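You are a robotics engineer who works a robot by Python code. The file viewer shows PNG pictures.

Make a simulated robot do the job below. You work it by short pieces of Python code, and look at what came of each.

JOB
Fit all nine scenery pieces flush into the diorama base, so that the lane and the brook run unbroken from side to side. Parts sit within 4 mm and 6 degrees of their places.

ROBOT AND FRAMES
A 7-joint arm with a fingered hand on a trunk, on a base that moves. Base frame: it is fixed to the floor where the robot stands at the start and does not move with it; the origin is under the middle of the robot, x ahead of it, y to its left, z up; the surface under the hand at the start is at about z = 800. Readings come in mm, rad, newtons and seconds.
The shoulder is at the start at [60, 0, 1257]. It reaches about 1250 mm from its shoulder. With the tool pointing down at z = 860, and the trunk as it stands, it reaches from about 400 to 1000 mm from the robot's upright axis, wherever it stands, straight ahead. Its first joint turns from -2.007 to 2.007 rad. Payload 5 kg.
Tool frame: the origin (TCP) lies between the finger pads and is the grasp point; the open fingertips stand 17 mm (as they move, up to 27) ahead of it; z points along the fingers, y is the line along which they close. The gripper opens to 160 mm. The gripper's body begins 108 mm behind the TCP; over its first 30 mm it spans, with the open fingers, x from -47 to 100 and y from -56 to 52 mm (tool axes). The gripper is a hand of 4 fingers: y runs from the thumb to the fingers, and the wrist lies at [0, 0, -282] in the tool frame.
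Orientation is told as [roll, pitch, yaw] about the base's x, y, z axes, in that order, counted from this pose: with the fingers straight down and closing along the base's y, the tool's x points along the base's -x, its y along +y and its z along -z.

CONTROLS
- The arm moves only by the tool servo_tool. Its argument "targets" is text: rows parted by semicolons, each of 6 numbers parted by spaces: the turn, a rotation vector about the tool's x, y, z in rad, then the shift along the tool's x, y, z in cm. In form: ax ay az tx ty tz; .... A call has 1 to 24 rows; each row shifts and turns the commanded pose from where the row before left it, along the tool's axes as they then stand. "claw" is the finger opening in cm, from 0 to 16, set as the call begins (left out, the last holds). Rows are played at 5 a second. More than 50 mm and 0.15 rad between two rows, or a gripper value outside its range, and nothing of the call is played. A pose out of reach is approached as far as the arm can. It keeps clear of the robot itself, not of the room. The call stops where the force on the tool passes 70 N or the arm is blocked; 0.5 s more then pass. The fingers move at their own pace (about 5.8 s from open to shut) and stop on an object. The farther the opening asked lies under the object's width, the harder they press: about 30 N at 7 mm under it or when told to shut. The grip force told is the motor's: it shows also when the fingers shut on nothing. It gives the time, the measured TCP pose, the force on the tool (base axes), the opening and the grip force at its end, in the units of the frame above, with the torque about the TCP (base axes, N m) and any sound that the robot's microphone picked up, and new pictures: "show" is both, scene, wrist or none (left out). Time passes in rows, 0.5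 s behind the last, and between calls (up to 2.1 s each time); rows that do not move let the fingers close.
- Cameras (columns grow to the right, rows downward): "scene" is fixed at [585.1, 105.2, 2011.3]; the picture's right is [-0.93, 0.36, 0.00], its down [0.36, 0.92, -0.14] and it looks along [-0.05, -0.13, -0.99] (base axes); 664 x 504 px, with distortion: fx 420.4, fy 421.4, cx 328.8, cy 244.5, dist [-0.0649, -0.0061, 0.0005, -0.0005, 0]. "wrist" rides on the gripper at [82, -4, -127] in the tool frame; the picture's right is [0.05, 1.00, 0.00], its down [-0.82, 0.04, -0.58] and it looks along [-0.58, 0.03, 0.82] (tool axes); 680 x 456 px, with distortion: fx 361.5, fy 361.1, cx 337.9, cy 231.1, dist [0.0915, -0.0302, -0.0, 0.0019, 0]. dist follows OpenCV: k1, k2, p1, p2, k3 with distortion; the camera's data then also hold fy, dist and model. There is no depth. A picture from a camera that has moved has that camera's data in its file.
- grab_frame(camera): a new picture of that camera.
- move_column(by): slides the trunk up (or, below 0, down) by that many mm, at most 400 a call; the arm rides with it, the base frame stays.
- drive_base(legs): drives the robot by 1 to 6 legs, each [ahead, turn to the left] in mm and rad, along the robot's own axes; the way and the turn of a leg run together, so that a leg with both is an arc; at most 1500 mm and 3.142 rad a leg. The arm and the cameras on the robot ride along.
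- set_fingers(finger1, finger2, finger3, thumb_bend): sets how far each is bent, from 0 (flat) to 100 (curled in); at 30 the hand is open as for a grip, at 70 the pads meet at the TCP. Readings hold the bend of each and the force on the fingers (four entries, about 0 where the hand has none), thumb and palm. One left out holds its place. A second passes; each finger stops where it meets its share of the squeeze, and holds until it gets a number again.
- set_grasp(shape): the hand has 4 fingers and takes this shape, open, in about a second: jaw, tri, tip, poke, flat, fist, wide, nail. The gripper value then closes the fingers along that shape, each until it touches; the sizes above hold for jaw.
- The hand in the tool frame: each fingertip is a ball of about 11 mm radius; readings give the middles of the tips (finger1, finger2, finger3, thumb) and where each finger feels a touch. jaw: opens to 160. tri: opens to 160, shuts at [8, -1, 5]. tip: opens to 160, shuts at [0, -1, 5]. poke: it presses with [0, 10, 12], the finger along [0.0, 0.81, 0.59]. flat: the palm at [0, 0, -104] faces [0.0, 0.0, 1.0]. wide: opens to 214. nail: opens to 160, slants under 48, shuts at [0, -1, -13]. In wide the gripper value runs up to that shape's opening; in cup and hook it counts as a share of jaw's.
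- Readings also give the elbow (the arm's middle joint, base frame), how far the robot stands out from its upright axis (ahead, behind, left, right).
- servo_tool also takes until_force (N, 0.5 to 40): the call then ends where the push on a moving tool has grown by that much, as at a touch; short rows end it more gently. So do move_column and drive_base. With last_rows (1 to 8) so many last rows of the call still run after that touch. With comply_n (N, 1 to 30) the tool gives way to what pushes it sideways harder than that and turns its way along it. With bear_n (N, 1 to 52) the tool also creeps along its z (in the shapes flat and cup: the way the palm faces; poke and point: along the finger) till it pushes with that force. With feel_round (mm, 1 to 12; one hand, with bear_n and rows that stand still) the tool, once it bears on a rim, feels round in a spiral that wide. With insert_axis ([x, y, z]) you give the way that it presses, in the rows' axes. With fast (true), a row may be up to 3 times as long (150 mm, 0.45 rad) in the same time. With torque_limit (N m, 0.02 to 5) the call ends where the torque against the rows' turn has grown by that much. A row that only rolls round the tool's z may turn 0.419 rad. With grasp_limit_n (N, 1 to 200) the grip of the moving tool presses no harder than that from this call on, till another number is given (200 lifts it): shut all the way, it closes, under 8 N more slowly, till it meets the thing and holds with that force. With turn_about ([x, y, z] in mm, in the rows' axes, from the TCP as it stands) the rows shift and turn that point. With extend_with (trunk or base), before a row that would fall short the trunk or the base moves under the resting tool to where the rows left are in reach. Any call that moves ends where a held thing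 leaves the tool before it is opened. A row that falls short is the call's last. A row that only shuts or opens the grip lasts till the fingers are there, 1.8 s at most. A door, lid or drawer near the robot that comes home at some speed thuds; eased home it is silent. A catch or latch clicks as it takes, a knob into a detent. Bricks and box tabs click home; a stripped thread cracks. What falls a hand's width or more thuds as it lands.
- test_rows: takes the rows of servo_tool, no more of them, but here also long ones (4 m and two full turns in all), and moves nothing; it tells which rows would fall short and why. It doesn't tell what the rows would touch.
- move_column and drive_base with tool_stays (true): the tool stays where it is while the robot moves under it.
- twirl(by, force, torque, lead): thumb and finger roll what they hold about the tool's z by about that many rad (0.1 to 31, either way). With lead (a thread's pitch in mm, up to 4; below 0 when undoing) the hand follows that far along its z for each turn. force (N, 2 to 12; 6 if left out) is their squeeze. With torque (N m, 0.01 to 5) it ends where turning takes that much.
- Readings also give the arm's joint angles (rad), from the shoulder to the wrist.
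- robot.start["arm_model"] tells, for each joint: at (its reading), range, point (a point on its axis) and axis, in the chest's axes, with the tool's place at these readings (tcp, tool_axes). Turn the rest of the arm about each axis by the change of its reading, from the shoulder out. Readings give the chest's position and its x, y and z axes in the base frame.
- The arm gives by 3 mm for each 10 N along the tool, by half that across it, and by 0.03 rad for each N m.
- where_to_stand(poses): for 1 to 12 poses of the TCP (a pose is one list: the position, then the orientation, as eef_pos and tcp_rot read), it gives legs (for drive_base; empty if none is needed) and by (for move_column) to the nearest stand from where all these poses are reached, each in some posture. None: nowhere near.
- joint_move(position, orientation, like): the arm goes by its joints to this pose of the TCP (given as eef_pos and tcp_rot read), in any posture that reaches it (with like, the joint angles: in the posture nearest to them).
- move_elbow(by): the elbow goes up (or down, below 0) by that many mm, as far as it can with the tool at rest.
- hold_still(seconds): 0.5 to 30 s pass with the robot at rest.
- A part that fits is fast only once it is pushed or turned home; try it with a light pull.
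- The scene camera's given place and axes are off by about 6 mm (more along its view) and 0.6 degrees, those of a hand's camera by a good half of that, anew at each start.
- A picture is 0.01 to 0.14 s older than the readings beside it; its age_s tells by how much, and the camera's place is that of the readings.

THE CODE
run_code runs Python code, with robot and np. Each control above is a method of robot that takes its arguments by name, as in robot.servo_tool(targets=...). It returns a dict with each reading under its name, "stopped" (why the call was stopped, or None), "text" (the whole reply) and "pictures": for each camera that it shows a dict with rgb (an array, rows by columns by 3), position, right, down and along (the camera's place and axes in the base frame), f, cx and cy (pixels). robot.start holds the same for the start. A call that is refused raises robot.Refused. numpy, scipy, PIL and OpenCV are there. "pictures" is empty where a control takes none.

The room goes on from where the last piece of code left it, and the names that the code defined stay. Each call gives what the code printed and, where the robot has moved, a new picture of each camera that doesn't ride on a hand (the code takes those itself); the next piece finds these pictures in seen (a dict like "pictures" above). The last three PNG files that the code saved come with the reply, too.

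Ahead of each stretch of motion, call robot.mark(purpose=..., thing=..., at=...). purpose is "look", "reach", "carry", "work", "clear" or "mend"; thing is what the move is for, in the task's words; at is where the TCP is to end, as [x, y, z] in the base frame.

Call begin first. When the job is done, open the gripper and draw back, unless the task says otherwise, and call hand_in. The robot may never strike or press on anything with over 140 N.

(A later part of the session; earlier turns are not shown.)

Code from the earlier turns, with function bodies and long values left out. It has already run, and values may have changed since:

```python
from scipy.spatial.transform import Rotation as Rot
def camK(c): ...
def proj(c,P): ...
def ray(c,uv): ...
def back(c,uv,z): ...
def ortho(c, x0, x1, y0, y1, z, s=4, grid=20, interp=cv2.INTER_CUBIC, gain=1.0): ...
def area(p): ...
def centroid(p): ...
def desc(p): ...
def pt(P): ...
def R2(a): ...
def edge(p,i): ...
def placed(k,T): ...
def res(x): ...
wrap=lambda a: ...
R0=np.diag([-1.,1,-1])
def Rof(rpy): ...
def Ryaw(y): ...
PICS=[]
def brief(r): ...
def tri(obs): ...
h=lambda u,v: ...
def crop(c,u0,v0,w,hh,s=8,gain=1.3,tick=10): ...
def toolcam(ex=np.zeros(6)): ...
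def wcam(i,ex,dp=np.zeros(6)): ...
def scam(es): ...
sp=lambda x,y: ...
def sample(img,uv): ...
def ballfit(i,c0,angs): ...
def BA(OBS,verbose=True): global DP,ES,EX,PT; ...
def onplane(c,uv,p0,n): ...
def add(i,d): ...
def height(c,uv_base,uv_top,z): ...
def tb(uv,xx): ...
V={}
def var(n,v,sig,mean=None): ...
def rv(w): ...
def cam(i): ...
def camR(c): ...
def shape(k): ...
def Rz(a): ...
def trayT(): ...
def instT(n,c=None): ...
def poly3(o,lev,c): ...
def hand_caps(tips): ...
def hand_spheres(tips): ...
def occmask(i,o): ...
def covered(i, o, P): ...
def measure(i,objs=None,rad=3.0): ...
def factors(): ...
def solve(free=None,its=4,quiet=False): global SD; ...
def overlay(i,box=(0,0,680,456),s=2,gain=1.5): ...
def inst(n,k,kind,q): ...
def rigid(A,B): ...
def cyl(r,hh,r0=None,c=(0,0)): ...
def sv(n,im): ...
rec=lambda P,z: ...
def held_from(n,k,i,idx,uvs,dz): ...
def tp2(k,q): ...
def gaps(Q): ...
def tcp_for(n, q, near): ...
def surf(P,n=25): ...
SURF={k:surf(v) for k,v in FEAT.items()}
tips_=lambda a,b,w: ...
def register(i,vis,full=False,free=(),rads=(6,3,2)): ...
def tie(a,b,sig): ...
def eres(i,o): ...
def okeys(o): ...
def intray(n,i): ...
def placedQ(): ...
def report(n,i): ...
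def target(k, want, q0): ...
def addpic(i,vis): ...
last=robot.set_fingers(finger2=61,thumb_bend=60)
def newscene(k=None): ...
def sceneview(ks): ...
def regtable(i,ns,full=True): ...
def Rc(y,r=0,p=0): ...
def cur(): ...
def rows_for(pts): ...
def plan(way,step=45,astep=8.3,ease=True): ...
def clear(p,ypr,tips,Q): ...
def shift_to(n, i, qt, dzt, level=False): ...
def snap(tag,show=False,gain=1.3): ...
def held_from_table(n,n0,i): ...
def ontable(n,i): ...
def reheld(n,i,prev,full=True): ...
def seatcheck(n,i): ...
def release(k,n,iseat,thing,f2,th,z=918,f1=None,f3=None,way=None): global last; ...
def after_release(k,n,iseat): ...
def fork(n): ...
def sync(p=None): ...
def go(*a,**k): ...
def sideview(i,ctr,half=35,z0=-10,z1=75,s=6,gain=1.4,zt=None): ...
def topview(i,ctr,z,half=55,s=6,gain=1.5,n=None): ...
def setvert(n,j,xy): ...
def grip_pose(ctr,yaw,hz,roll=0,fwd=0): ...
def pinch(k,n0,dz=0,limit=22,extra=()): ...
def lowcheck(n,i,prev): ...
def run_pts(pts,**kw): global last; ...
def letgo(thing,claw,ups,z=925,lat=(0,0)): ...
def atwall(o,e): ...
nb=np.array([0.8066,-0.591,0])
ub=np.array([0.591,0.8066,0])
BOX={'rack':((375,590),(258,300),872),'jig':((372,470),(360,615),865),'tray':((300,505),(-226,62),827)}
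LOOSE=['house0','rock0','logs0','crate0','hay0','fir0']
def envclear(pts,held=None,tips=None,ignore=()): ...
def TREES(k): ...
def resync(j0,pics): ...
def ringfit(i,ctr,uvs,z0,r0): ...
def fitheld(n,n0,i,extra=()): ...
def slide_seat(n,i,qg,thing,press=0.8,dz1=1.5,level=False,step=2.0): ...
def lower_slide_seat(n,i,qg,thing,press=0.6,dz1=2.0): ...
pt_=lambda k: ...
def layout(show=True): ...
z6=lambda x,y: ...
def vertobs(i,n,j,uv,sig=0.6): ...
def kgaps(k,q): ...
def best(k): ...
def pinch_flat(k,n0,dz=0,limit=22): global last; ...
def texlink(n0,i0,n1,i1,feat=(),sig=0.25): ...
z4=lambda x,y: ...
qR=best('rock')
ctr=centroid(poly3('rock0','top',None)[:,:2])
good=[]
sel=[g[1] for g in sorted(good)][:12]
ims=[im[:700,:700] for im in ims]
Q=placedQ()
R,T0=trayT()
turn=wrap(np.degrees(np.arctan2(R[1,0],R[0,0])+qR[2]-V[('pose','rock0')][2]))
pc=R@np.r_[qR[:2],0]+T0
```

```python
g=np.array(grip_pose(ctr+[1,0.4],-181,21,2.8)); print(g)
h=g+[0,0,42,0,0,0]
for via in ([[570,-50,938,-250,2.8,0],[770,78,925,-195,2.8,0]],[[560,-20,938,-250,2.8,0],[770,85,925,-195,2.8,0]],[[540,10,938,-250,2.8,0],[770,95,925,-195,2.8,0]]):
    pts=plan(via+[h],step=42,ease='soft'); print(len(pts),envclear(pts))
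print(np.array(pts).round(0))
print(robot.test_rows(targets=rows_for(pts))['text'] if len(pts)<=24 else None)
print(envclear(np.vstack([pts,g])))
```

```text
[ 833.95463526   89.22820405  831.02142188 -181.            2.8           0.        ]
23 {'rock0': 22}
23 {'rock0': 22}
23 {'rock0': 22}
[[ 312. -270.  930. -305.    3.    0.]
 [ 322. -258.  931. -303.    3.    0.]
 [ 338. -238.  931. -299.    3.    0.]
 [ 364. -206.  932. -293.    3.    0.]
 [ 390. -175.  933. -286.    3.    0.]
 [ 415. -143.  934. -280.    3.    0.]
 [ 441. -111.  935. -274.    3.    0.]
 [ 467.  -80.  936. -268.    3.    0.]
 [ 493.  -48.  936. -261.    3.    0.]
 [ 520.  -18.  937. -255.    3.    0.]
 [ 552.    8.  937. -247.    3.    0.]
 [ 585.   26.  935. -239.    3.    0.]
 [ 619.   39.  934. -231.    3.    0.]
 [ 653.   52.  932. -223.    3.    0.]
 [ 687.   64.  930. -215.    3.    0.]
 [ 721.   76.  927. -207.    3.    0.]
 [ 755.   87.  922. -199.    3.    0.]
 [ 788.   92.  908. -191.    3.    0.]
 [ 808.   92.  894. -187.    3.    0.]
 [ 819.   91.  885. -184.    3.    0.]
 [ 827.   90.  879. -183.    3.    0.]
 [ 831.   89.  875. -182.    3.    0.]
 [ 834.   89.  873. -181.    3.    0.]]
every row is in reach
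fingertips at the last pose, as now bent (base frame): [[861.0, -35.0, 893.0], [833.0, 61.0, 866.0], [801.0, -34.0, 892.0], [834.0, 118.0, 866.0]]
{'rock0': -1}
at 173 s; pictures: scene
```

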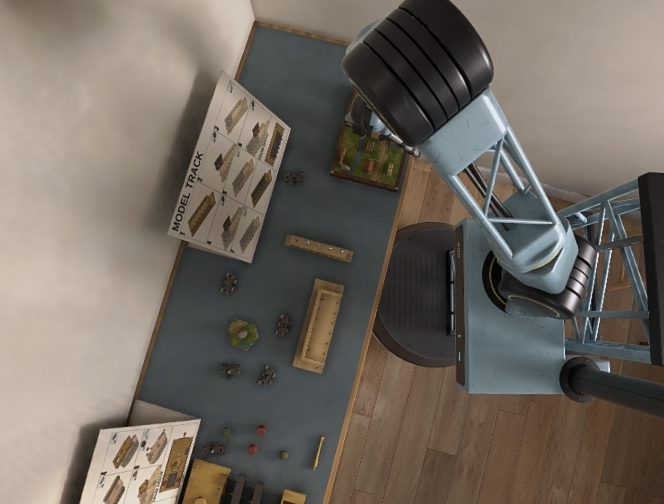

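```python
print(BOX, nb, ub)
def views(ctr2,h=15,nmax=8):
    good=[]
    for i in range(len(PICS)):
        if ('dp',i) not in V: continue
        c=cam(i); P_=np.r_[ctr2,801.5+h]; d=P_-c['position']
        if d@c['along']<=0: continue
        uv=proj(c,P_[None])[0]
        if 20<uv[0]<660 and 20<uv[1]<436 and d@c['along']/np.linalg.norm(d)>0.6: good.append((round(np.linalg.norm(d)),i))
    return [g[1] for g in sorted(good)][:nmax]
b=np.array([822,-58.])
sel=views(b,nmax=12); print(sel)
ims=[sideview(i,b,half=45,z0=-15,z1=55,s=4,zt=801.5,gain=1.8) for i in sel]
while len(ims)%4: ims.append(np.zeros_like(ims[0]))
sv('c0',np.vstack([np.hstack(ims[k:k+4]) for k in range(0,len(ims),4)]))
```

```text
{'rack': ((375, 590), (258, 300), 872), 'jig': ((372, 470), (360, 615), 865), 'tray': ((300, 505), (-226, 62), 827)} [ 0.8066 -0.591   0.    ] [0.591  0.8066 0.    ]
[14, 15, 13, 27, 42, 1, 0]
at 173 s; pictures: c0.png
```

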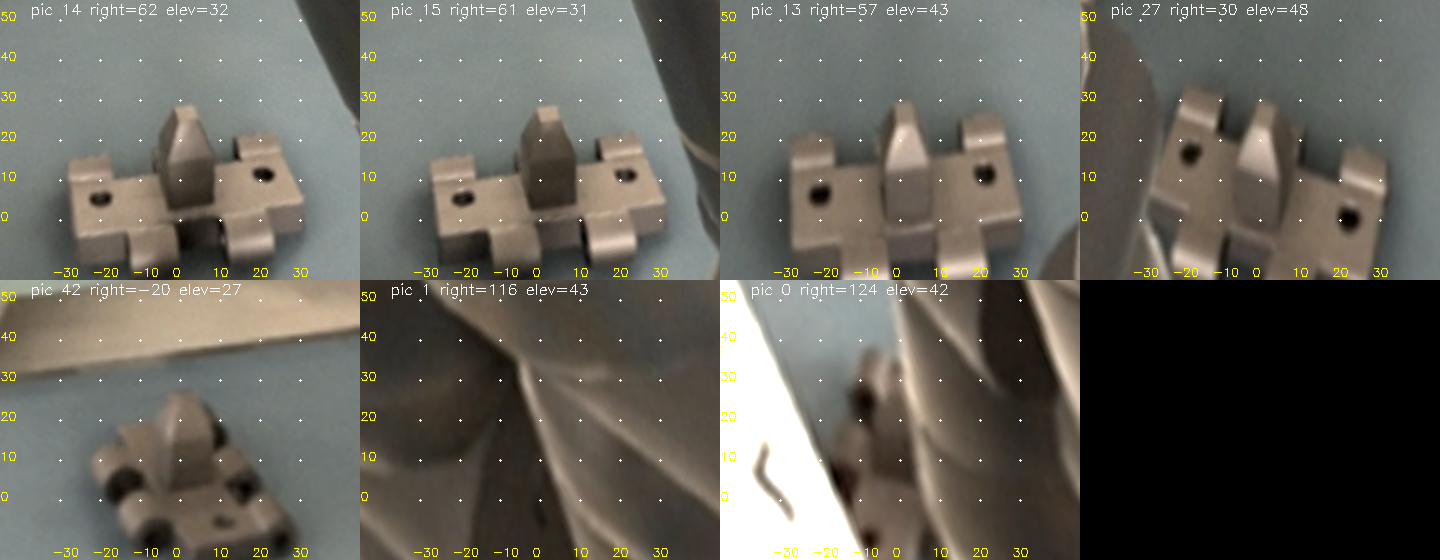

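```python
pts=plan([[560,-20,938,-250,2.8,0],[770,85,925,-195,2.8,0],h],step=42,ease='soft')
robot.mark(purpose='reach',thing='scenery piece with the rock',at=[round(float(x),1) for x in g[:3]])
run_pts(pts,claw=3.8)
i=snap('above rock',show=True)
regtable(i,['rock0'])
sv('c0',np.hstack([topview(i,ctr,V['z'][0]+z,half=25,s=14,gain=1.5)[:700,:700] for z in (26,12)]))
```

```text
t 178.0 pos [834.5, 88.9, 871.2] rot [  3.04  -0.52 179.28] F [0.1, -0.1, 0.3] w 38.9 ff 0.1 [0.0, 0.1, 0.0, 0.0, 0.1, 0.0] stop None | cmd [834.   89.2 873. ] -181.0
pic 64 above rock
fit 0.241 14424
rock0 [833.     89.086  -0.016] <v0:108> 50.5 <v1:121> 37.2 <v2:125> 56.7 <v3:104> 31.6 <v4:137> 46.2 <v5:126> 42.5 [ 6  9 18 22 32  7]
at 178 s; pictures: scene, w64.png, c0.png
```

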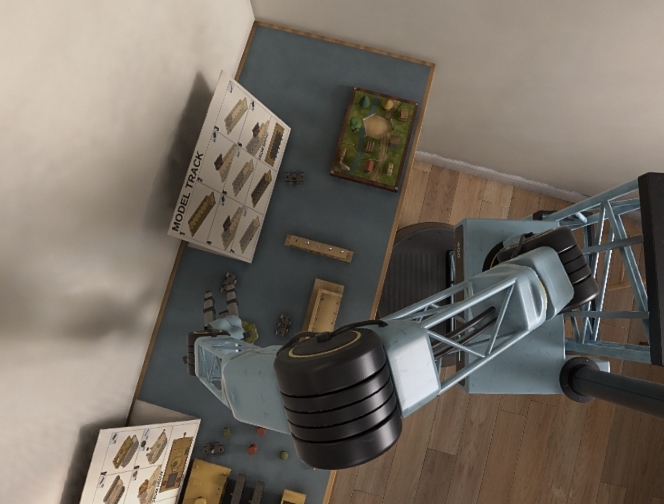

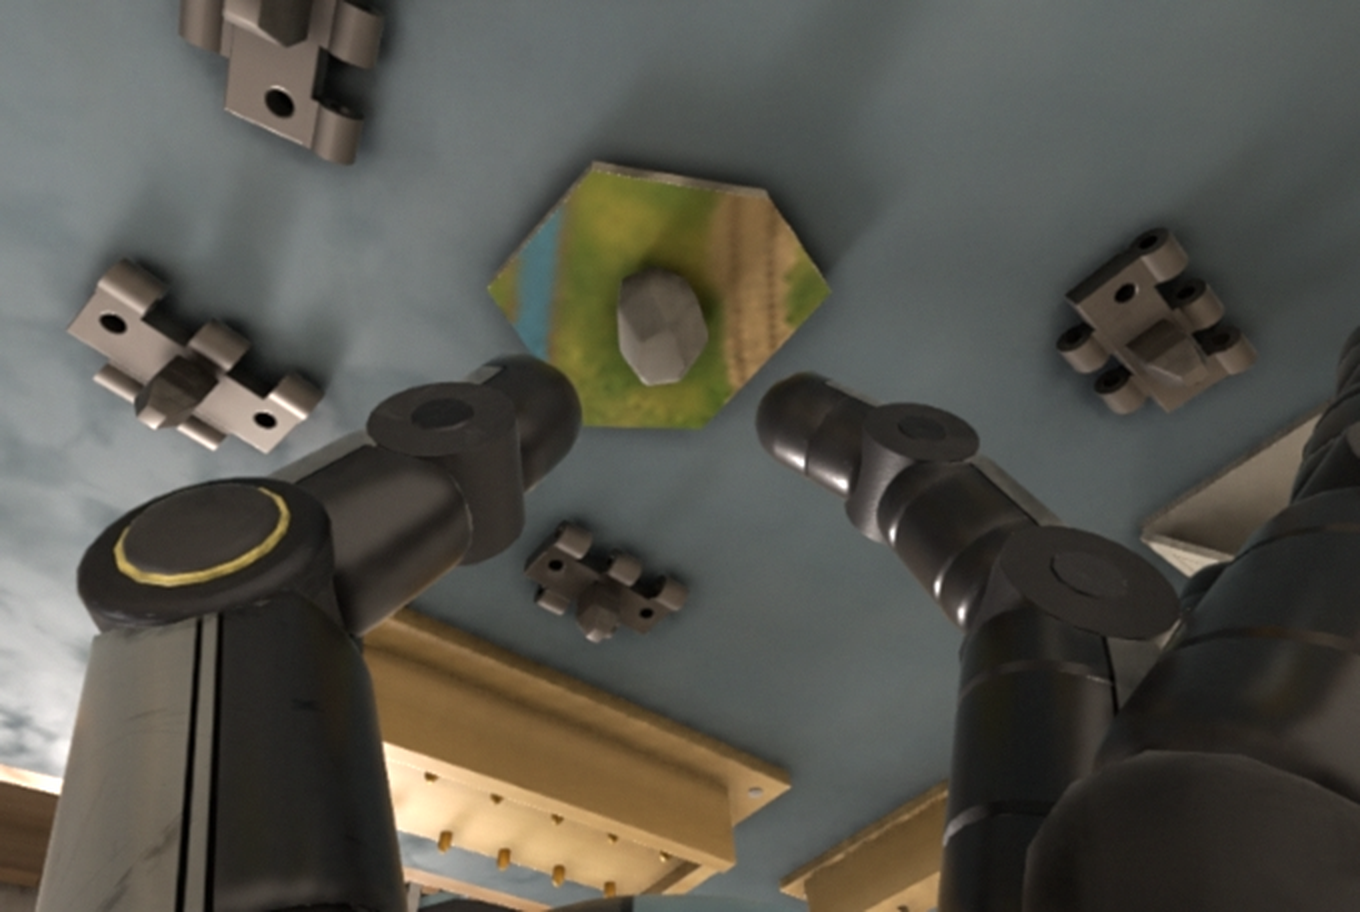

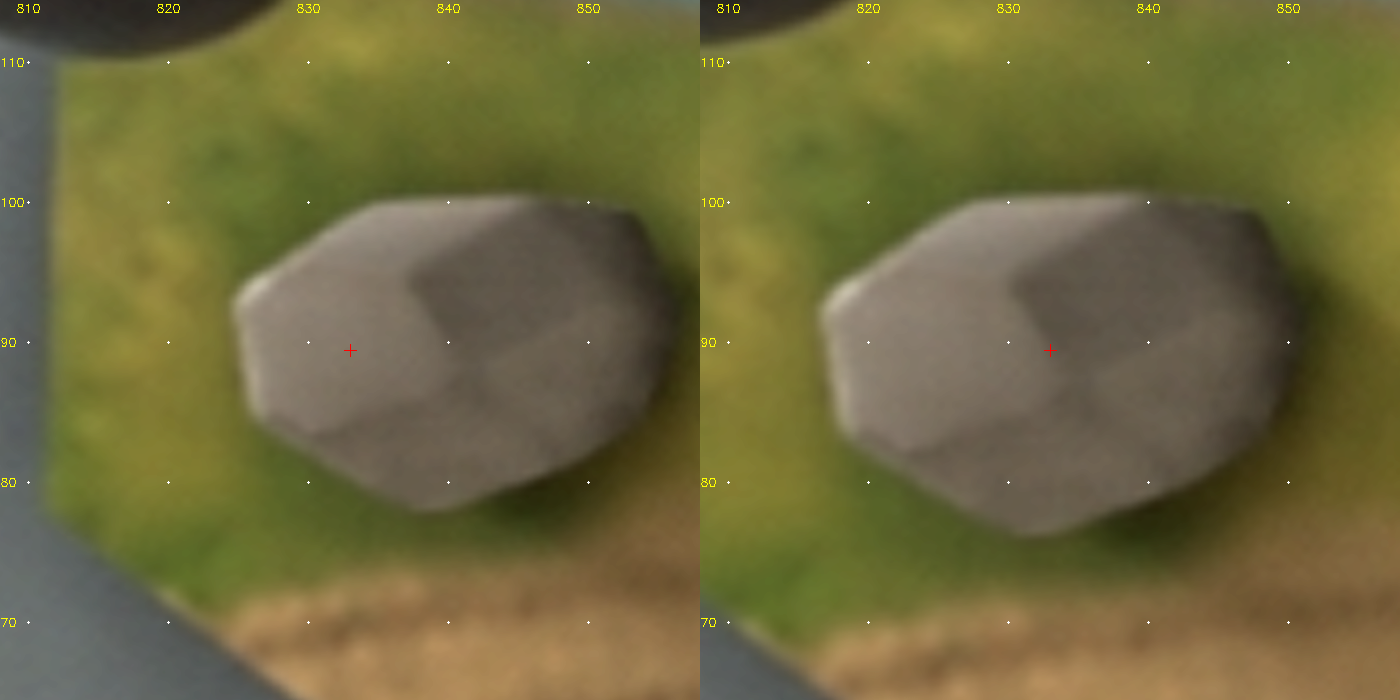

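```python
def tri_top(obs):
    A=np.zeros((3,3)); b=np.zeros(3); L=[]
    for i,x,y,z in obs:
        o=cam(i)['position']; d=np.array([x,y,V['z'][0]+z])-o; d/=np.linalg.norm(d); M=np.eye(3)-np.outer(d,d); A+=M; b+=M@o; L.append((o,M))
    p=np.linalg.solve(A,b); return (p-[0,0,V['z'][0]]).round(1),[round(np.linalg.norm(M@(p-o)),2) for o,M in L]
print(tri_top([(27,826,79.3,26),(64,838.7,77.8,26),(13,821,76,26)]))
print(tri_top([(27,833.2,102,26),(64,845.5,100.3,26),(13,829,98.2,26)]))
print(tri_top([(27,841.6,88.3,26),(64,841.5,88.3,26),(13,842,88.6,26)]))
print(tri_top([(27,831,83.7,26),(64,830.5,83.5,26),(13,831,83.8,26)]))
print(cam(64)['pt'],cur(),V['z'], np.degrees(Rot.from_matrix(cam(64)['Rt']@R0).as_euler('xyz')))
for i in range(len(PICS)):
    if 'gripped' in PICS[i].get('tag','') and ('dp',i) in V: print(i,PICS[i]['tag'],(cam(i)['pt']-PICS[i]['cmd'][0]).round(1),round(cam(i)['pt'][2]-V['z'][0],1))
print(last['fingertips'])
```

```text
(array([832.4,  76.5,  13.4]), [np.float64(0.25), np.float64(0.27), np.float64(0.3)])
(array([840. , 100.4,  14. ]), [np.float64(0.51), np.float64(0.14), np.float64(0.48)])
(array([841.6,  88.4,  26.3]), [np.float64(0.13), np.float64(0.11), np.float64(0.17)])
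(array([830.7,  83.7,  26.4]), [np.float64(0.11), np.float64(0.16), np.float64(0.1)])
[833.82707032  89.32052576 871.60048708] [ 833.95463526   89.22820405  873.02142188 -181.            2.8           0.        ] [810.43504297   8.92721678  -0.79537292] [  3.03550225  -0.51950539 179.27494269]
6 well gripped [-0.5 -0.  -0.4] 18.7
15 gate gripped [0.5 0.2 0.8] 20.8
23 tree gripped [ 0.9 -0.4  0.7] 22.7
30 fir gripped [ 0.1 -0.1  0.2] 27.8
37 hay gripped [ 0.7 -0.8 -0.3] 22.2
44 crate gripped [-0.4  0.4  1. ] 24.3
51 house gripped [0.3 0.2 0.1] 23.7
58 logs gripped [-0.2  0.7  0.7] 21.9
[[30.0, 124.9, -16.3], [-0.6, 29.9, 6.1], [-30.6, 124.6, -14.8], [-0.1, -30.3, 4.7]]
at 178 s; pictures: none, as the robot has not moved
```

```python
cr=np.array([832.8,88.3])
g=np.array(grip_pose(cr,-180.5,21.7,2.7)); g[5]=0.3; print(g)
robot.mark(purpose='reach',thing='scenery piece with the rock',at=[round(float(x),1) for x in g[:3]])
pts=plan([g],step=9,ease='soft'); print(len(pts))
run_pts(pts)
i=snap('at rock',show=True); regtable(i,['rock0'])
c=cam(i); print(c['pt'],c['pt'][2]-V['z'][0])
ft=np.array(last['fingertips'])@c['Rt'].T+c['pt']; print((ft-[0,0,V['z'][0]]).round(1))
```

```text
[ 832.7942015    87.63555755  831.73504297 -180.5           2.7           0.3       ]
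10
t 180.1 pos [832.6, 88.4, 830.1] rot [  2.69  -0.06 179.68] F [-0.9, 0.1, 2.1] w 38.9 ff 0.1 [0.1, 0.0, 0.0, 0.1, 1.3, 0.1] stop None | cmd [832.8  87.6 831.7] -180.5
pic 65 at rock
fit 0.241 14539
rock0 [832.985  89.051  -0.017] <v0:108> 50.3 <v1:120> 37.2 <v2:125> 56.6 <v3:105> 31.6 <v4:137> 46.2 <v5:126> 42.7 [ 3 13  8 21 36 34]
[832.42696724  87.88228234 830.73706265] 20.298826494168225
[[861.8 -36.3  42.4]
 [831.7  57.7  15.6]
 [801.2 -35.7  41. ]
 [832.5 117.9  14.2]]
at 180 s; pictures: scene, w65.png
```

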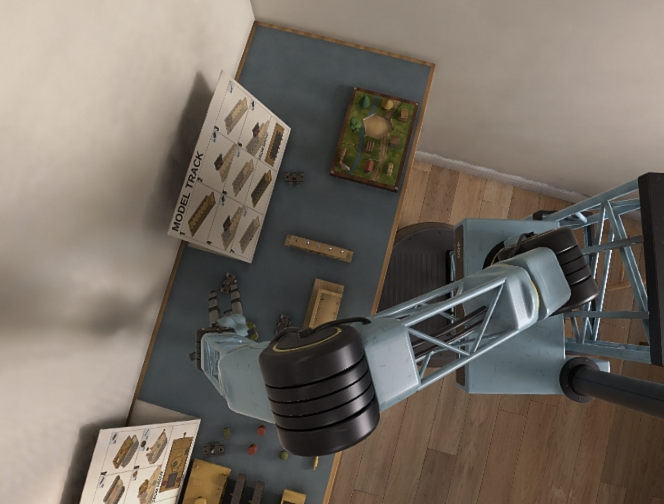

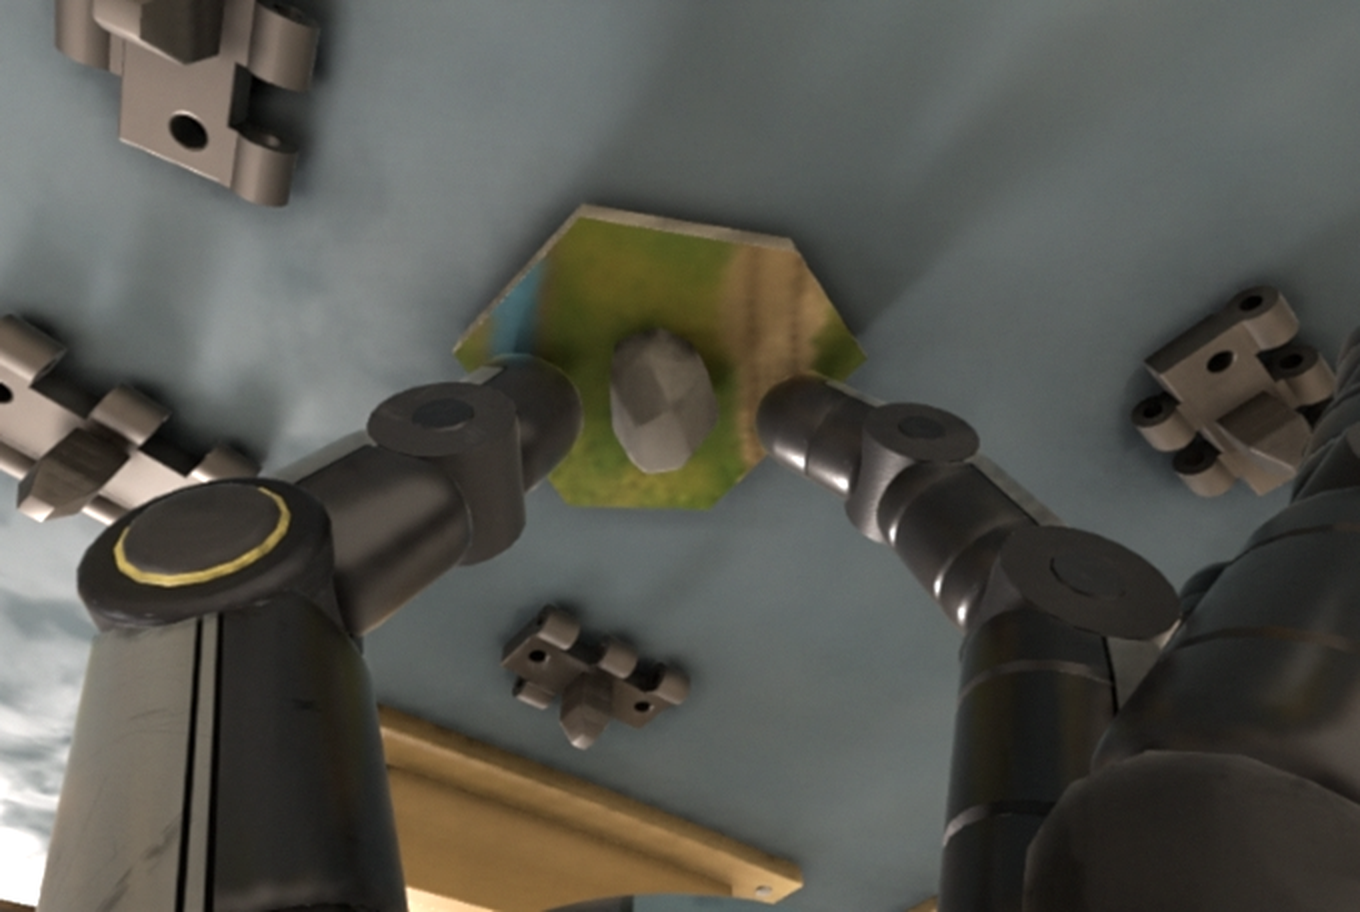

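```python
go([cur()+[0.5,0.5,0.8,0,0,0]],claw=0,grasp_limit_n=22,still=2); print(last.get('touch'),last['fingertips'])
if last['finger_force']>15:
    last=robot.set_fingers(finger1=0,finger3=0); brief(last); print(last['bend'],last.get('touch'),last.get('mean force'))
i=snap('rock gripped',show=True); fitheld('rockH','rock0',i)
```

```text
t 181.2 pos [832.9, 88.3, 830.6] rot [  2.69  -0.06 179.68] F [0.4, 0.2, 0.4] w 22.0 ff 8.5 [0.0, 1.2, 0.0, 0.0, 1.2, 0.0] stop None | cmd [833.3  88.1 832.5] -180.5
[None, [-0.4, 12.2, 7.1], None, [0.8, -12.6, 5.5]] [[30.0, 124.9, -16.3], [-0.3, 23.2, 6.5], [-30.6, 124.6, -14.8], [-0.1, -24.4, 3.8]]
pic 66 rock gripped
dp [0.07 0.04 0.95] [-0.01 -0.    0.  ] {'rockH': (116, 0.14)}
[ -0.028  -1.705 -21.05    3.13   -0.047   0.001] [ -0.598  -1.594 -20.198   3.125  -0.062   0.005] [0.131 0.08  0.337 0.004 0.008 0.005]
corner heights [1.56 1.03 0.49 0.19 0.57 1.26]
fit 0.241 14667
[ -0.587  -1.6   -20.224   3.125  -0.062   0.005] [1.62 1.06 0.49 0.18 0.59 1.31]
at 181 s; pictures: scene, w66.png, c0.png
```

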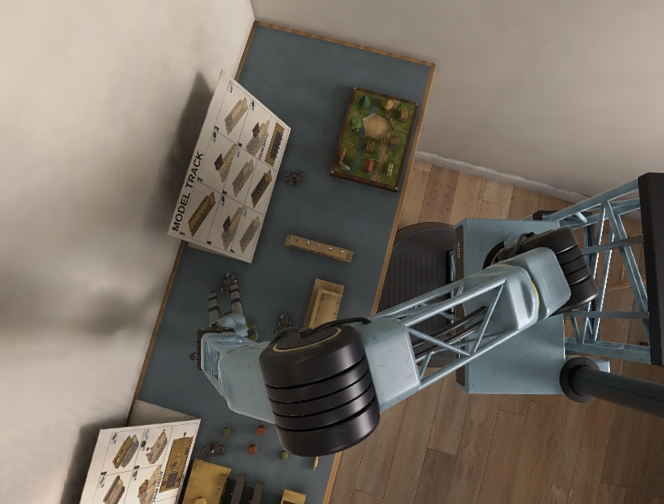

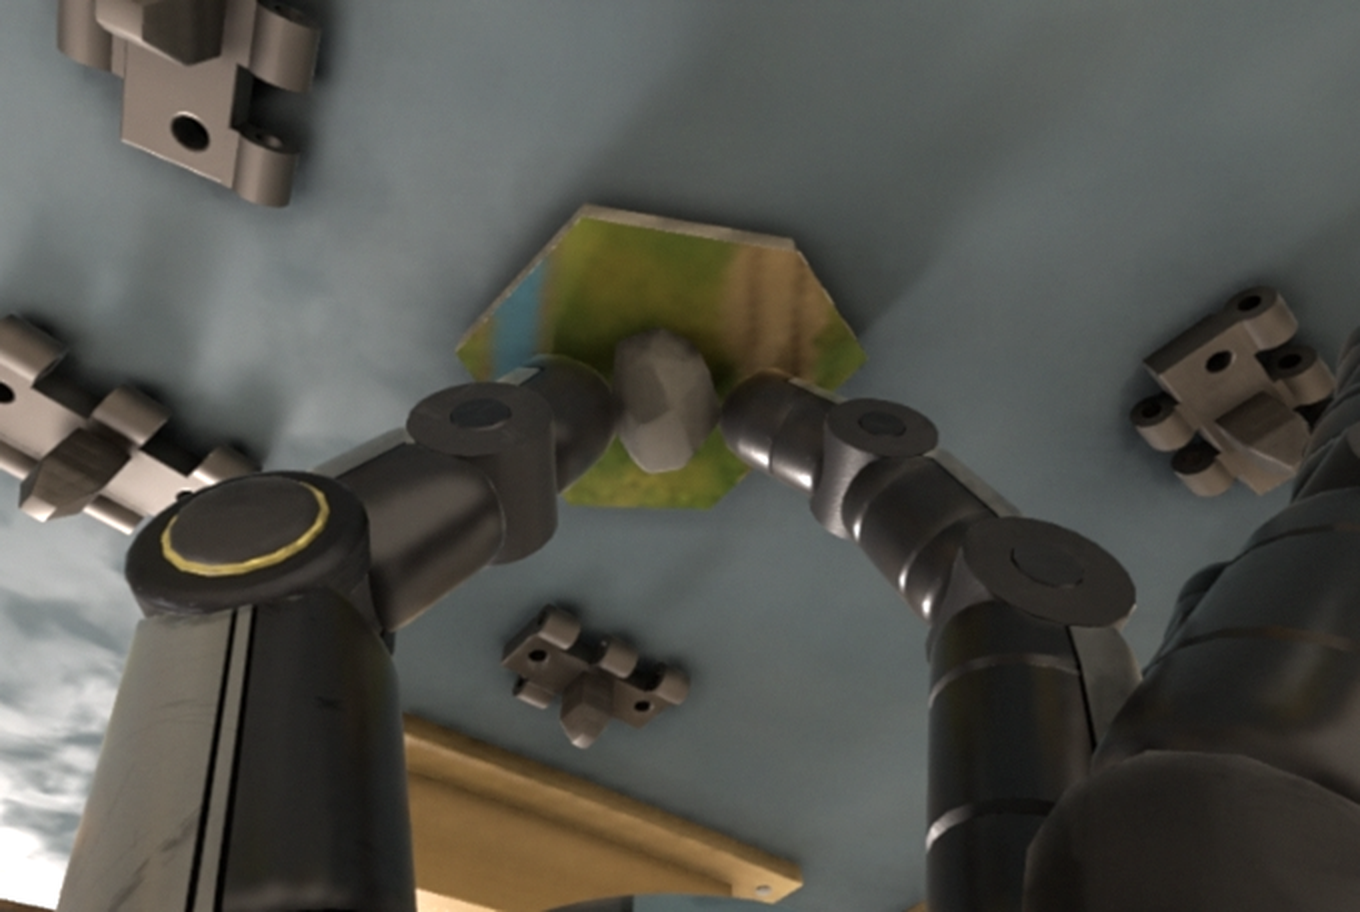

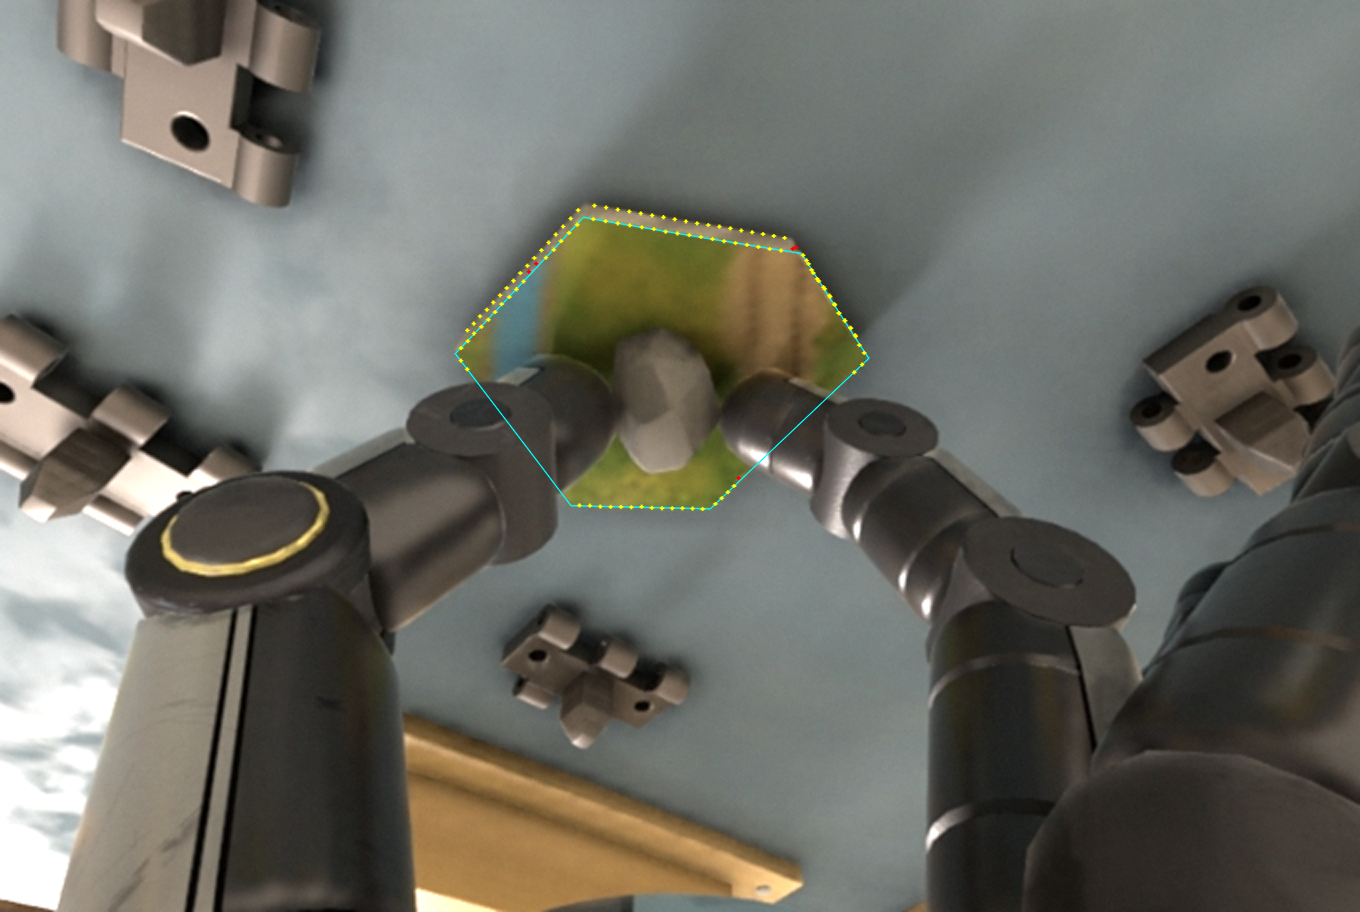

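```python
last=robot.hold_still(seconds=0.6); brief(last); print(last['bend'],last.get('touch'),last['fingertips'])
if last['finger_force']>15 and min(last['finger forces'][1],last['finger forces'][4])>14:
    last=robot.set_fingers(finger1=0,finger3=0); brief(last); print(last['bend'],last.get('touch'),last['fingertips'],last.get('mean force'))
i=snap('rock gripped 2',show=True); fitheld('rockH1','rock0',i)
texlink('rock0',65,'rockH1',i)
```

```text
t 181.8 pos [832.8, 88.3, 830.5] rot [  2.69  -0.06 179.68] F [0.9, 0.2, -0.5] w 21.5 ff 21.5 [0.1, 19.2, 0.0, 0.0, 19.0, 0.0] stop None | cmd [833.3  88.1 832.5] -180.5
[10.0, 66.0, 10.0, 65.0] [None, [-0.5, 11.7, 5.8], None, [0.0, -13.0, 4.1]] [[30.1, 115.0, -7.1], [0.3, 18.6, 4.8], [-29.9, 115.2, -6.6], [0.2, -21.7, 2.4]]
t 182.7 pos [832.9, 88.3, 830.5] rot [  2.69  -0.06 179.68] F [0.5, -0.4, 0.1] w 137.6 ff 19.1 [0.1, 18.9, 0.0, 0.0, 18.8, 0.0] stop None | cmd [833.3  88.1 832.5] -180.5
[0.0, 66.0, 0.0, 65.0] [None, [0.2, 12.3, 6.3], None, [0.0, -13.0, 5.1]] [[29.1, 126.0, -16.1], [-0.2, 19.4, 6.2], [-30.6, 126.6, -16.0], [0.2, -21.7, 2.4]] [-0.04, -0.16, 0.01]
pic 67 rock gripped 2
dp [ 0.12 -0.01  1.05] [-0. -0.  0.] {'rockH1': (114, 0.19)}
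[  0.015  -1.737 -21.087   3.13   -0.047   0.001] [ -0.453  -2.099 -19.511   3.119  -0.063  -0.001] [0.126 0.077 0.326 0.004 0.008 0.005]
corner heights [2.31 2.01 1.4  0.75 1.03 1.76]
fit 0.241 14793
[ -0.462  -2.096 -19.549   3.119  -0.064  -0.001] [2.36 2.03 1.4  0.75 1.04 1.81]
texture 21 med 0.38 [ -0.485  -2.173 -19.634   3.123  -0.058  -0.004] [0.094 0.046 0.21  0.002 0.005 0.004]
at 183 s; pictures: scene, w67.png, c0.png
```

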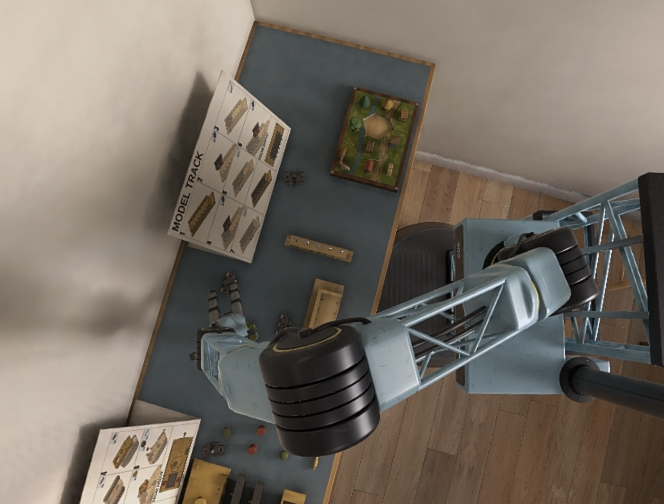

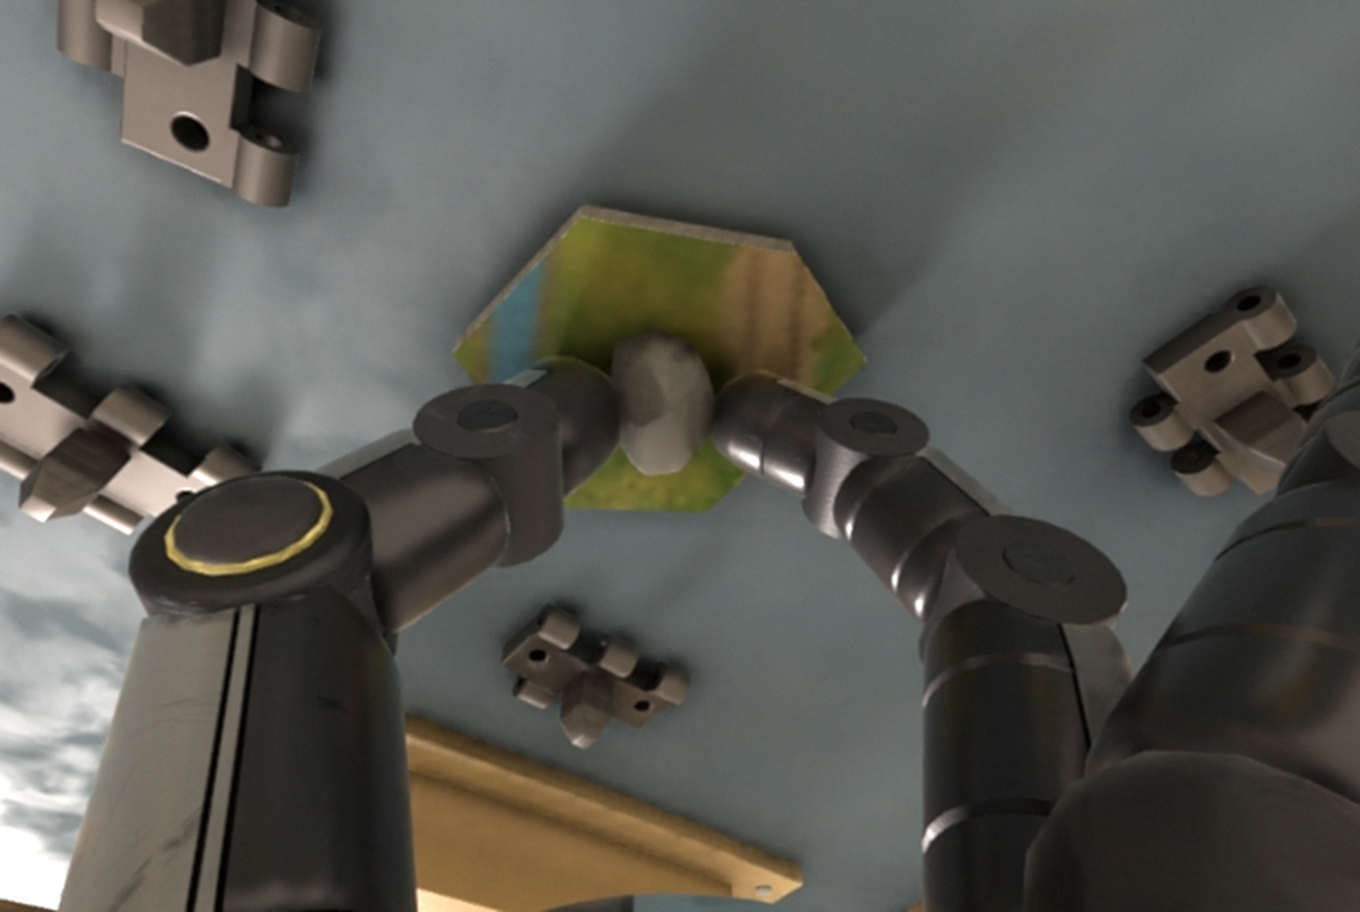

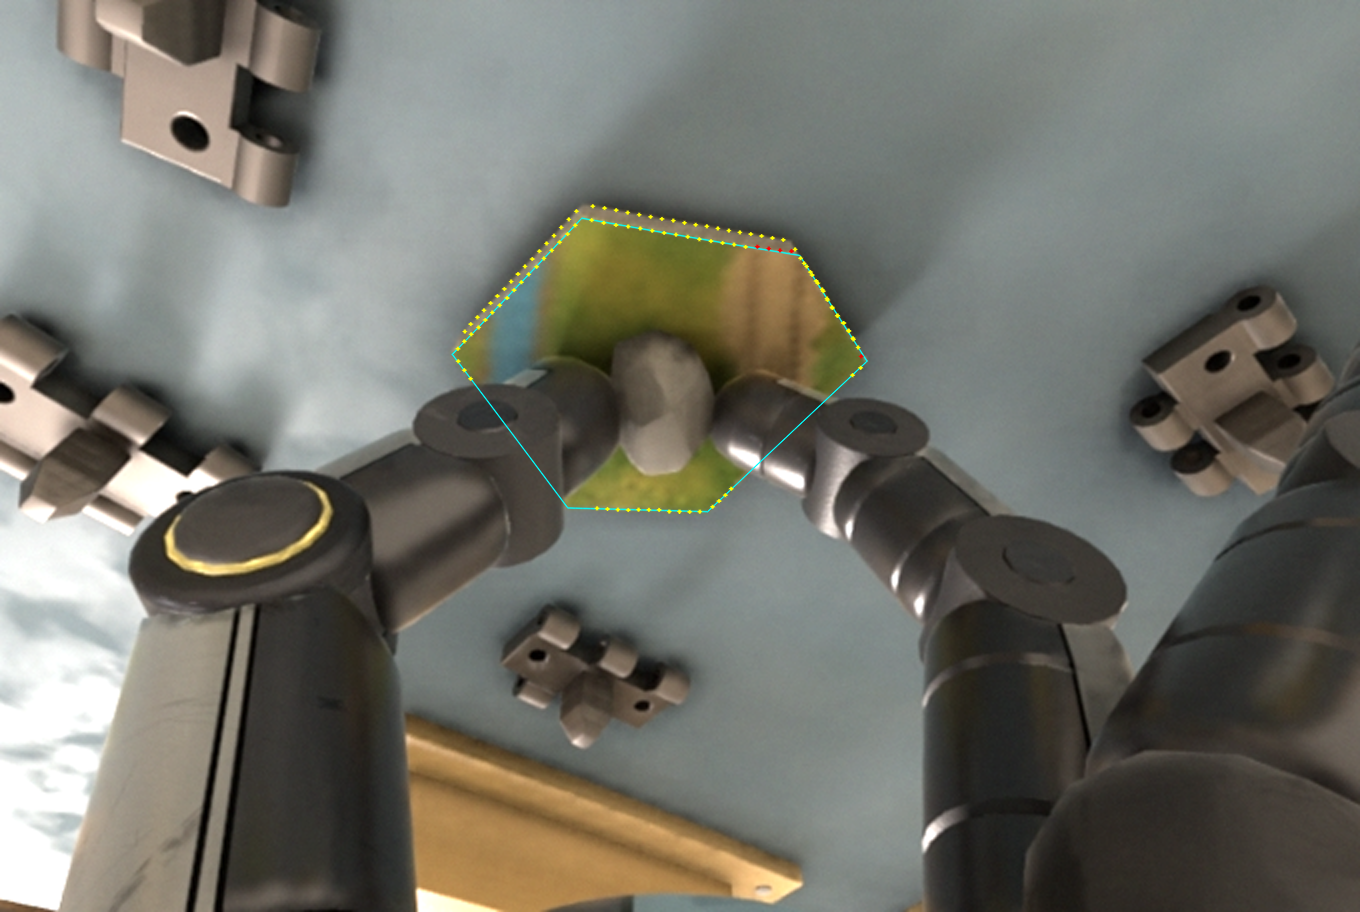

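```python
if 'rock0' in LOOSE: LOOSE.remove('rock0')
qR=best('rock')
t=np.array(shift_to('rockH1',67,qR,22,level=True)); t[3]=-311+wrap(t[3]+311); print(t.round(2))
t[2]-=1.4   # arm sags less near the body
c0=cur()
way=[c0+[0,0,35,0,0,0],[780,88,925,-192,3,0],[560,-20,942,-250,3,0],[t[0]+60,t[1]+68,935,t[3]+6,t[4],t[5]],[t[0]+3,t[1]+3,918,*t[3:]],[t[0],t[1],900,*t[3:]],t]
for st in (36,40,44):
    pts=plan(way,step=st,ease='soft'); print(st,len(pts),envclear(pts,'rockH1'))
print(np.array(pts).round(0))
print({k:SURF[k].max(0) for k in SURF})
t0=t.copy(); t0[2]-=22
print(envclear(np.vstack([pts,t0]),'rockH1'))
```

```text
rock best [ 88.34 165.4 ] -275.32 {'logs': [1.38, 0.65], 'house': [2.02, 1.34], 'crate': [1.16, 0.93], 'hay': [1.25, 0.87], 'fir': [1.39, 1.07], 'tree': [1.3, 1.09]}
[ 253.74 -331.65  866.52 -310.69    3.33    0.6 ]
36 29 {'tray': 9, 'treeP+': 15, 'firP+': 22, 'hayP': 17, 'crateP': 22, 'houseP': 21, 'logsP': 21}
40 27 {'tray': 9, 'treeP+': 14, 'firP+': 22, 'hayP': 17, 'crateP': 22, 'houseP': 21, 'logsP': 21}
44 26 {'tray': 9, 'treeP+': 14, 'firP+': 22, 'hayP': 17, 'crateP': 22, 'houseP': 21, 'logsP': 21}
[[ 833.   88.  842. -180.    3.    0.]
 [ 832.   88.  858. -181.    3.    0.]
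 [ 819.   88.  882. -184.    3.    0.]
 [ 788.   86.  912. -190.    3.    0.]
 [ 755.   75.  924. -199.    3.    0.]
 [ 724.   60.  929. -207.    3.    0.]
 [ 693.   45.  932. -215.    3.    0.]
 [ 662.   30.  934. -223.    3.    0.]
 [ 631.   15.  936. -231.    3.    0.]
 [ 600.   -1.  939. -239.    3.    0.]
 [ 568.  -20.  940. -248.    3.    0.]
 [ 535.  -47.  941. -255.    3.    0.]
 [ 504.  -76.  940. -263.    3.    0.]
 [ 473. -106.  940. -269.    3.    0.]
 [ 442. -137.  939. -276.    3.    0.]
 [ 411. -167.  938. -283.    3.    0.]
 [ 381. -197.  937. -290.    3.    0.]
 [ 350. -228.  936. -297.    3.    1.]
 [ 320. -259.  934. -303.    3.    1.]
 [ 291. -290.  928. -307.    3.    1.]
 [ 265. -320.  918. -310.    3.    1.]
 [ 254. -331.  901. -311.    3.    1.]
 [ 254. -332.  885. -311.    3.    1.]
 [ 254. -332.  875. -311.    3.    1.]
 [ 254. -332.  869. -311.    3.    1.]
 [ 254. -332.  865. -311.    3.    1.]]
{'well': array([17.18575563, 18.41241747, 41.        ]), 'house': array([14.96351223, 14.5573804 , 47.        ]), 'gate': array([17.53922927, 17.810725  , 20.        ]), 'hay': array([17.2, 17.2, 45. ]), 'rock': array([17., 17., 25.]), 'fir': array([17., 17., 57.]), 'crate': array([19.29134868, 17.22396853, 27.        ]), 'logs': array([12.10350499, 17.47080509, 20.        ]), 'tree': array([17.5, 17.5, 56. ]), 'ruin': array([39., 68., 59.])}
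{'tray': -2, 'treeP+': 4, 'firP+': 22, 'hayP': 17, 'crateP': 22, 'houseP': 17, 'logsP': 21}
at 183 s; pictures: none, as the robot has not moved
```

```python
way=[c0+[0,0,35,-1,0,0],[780,85,922,-196,3,0],[555,-35,942,-250,3,0],[t[0]+60,t[1]+68,935,t[3]+9,t[4],t[5]],[t[0]+3,t[1]+3,918,*t[3:]],[t[0],t[1],900,*t[3:]],t]
for st in (44,45,46,47,48):
    pts=plan(way,step=st,ease='soft')
    if len(pts)<=24: break
ec=envclear(pts,'rockH1'); print(st,len(pts),ec)
tr=robot.test_rows(targets=rows_for(pts))['text']; print(tr)
assert len(pts)<=24 and min(ec.values())>=8 and 'every row' in tr and 'sign1' not in ec
robot.mark(purpose='carry',thing='scenery piece with the rock',at=[round(float(x),1) for x in t0[:3]])
run_pts(pts)
i=snap('rock hover',show=True)
reheld('rockH2',i,'rockH1'); sv('c0',overlay(i))
```

```text
48 24 {'tray': 9, 'treeP+': 14, 'firP+': 22, 'hayP': 17, 'crateP': 22, 'houseP': 21, 'logsP': 21}
every row is in reach
fingertips at the last pose, as now bent (base frame): [[139.0, -272.0, 890.0], [239.0, -319.0, 861.0], [178.0, -227.0, 889.0], [270.0, -345.0, 862.0]]
t 187.8 pos [254.1, -331.8, 866.2] rot [ 3.55  0.92 49.27] F [0.2, -0.3, -0.6] w 137.2 ff 19.1 [0.0, 18.9, 0.0, 0.0, 18.7, 0.0] stop None | cmd [ 253.7 -331.7  865.1] -310.69
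pic 68 rock hover
fit 0.246 15133
fit 0.245 15133
dp [-1.33  0.28 -0.32] [ 0.07 -0.   -0.03] {'rockH2': (108, 0.18), 'rout': (86, 0.25), 'wellP+': (9, 0.16), 'gateP+': (5, 0.14), 'treeP+': (14, 0.28), 'firP+': (35, 0.24), 'hayP': (14, 0.24), 'crateP': (10, 0.21), 'houseP': (11, 0.29)}
slip [-0.042 -0.     0.083  0.002 -0.001  0.   ]
rock at [ 89.09 166.17] 84.45 dz 22.62 tilt [-0.13 -0.69] {'logs': [2.14, 1.6], 'house': [2.08, 1.14], 'crate': [0.18, -0.18], 'hay': [0.19, -0.08], 'fir': [1.32, 0.86], 'tree': [2.4, 2.01]}
at 188 s; pictures: scene, w68.png, c0.png
```

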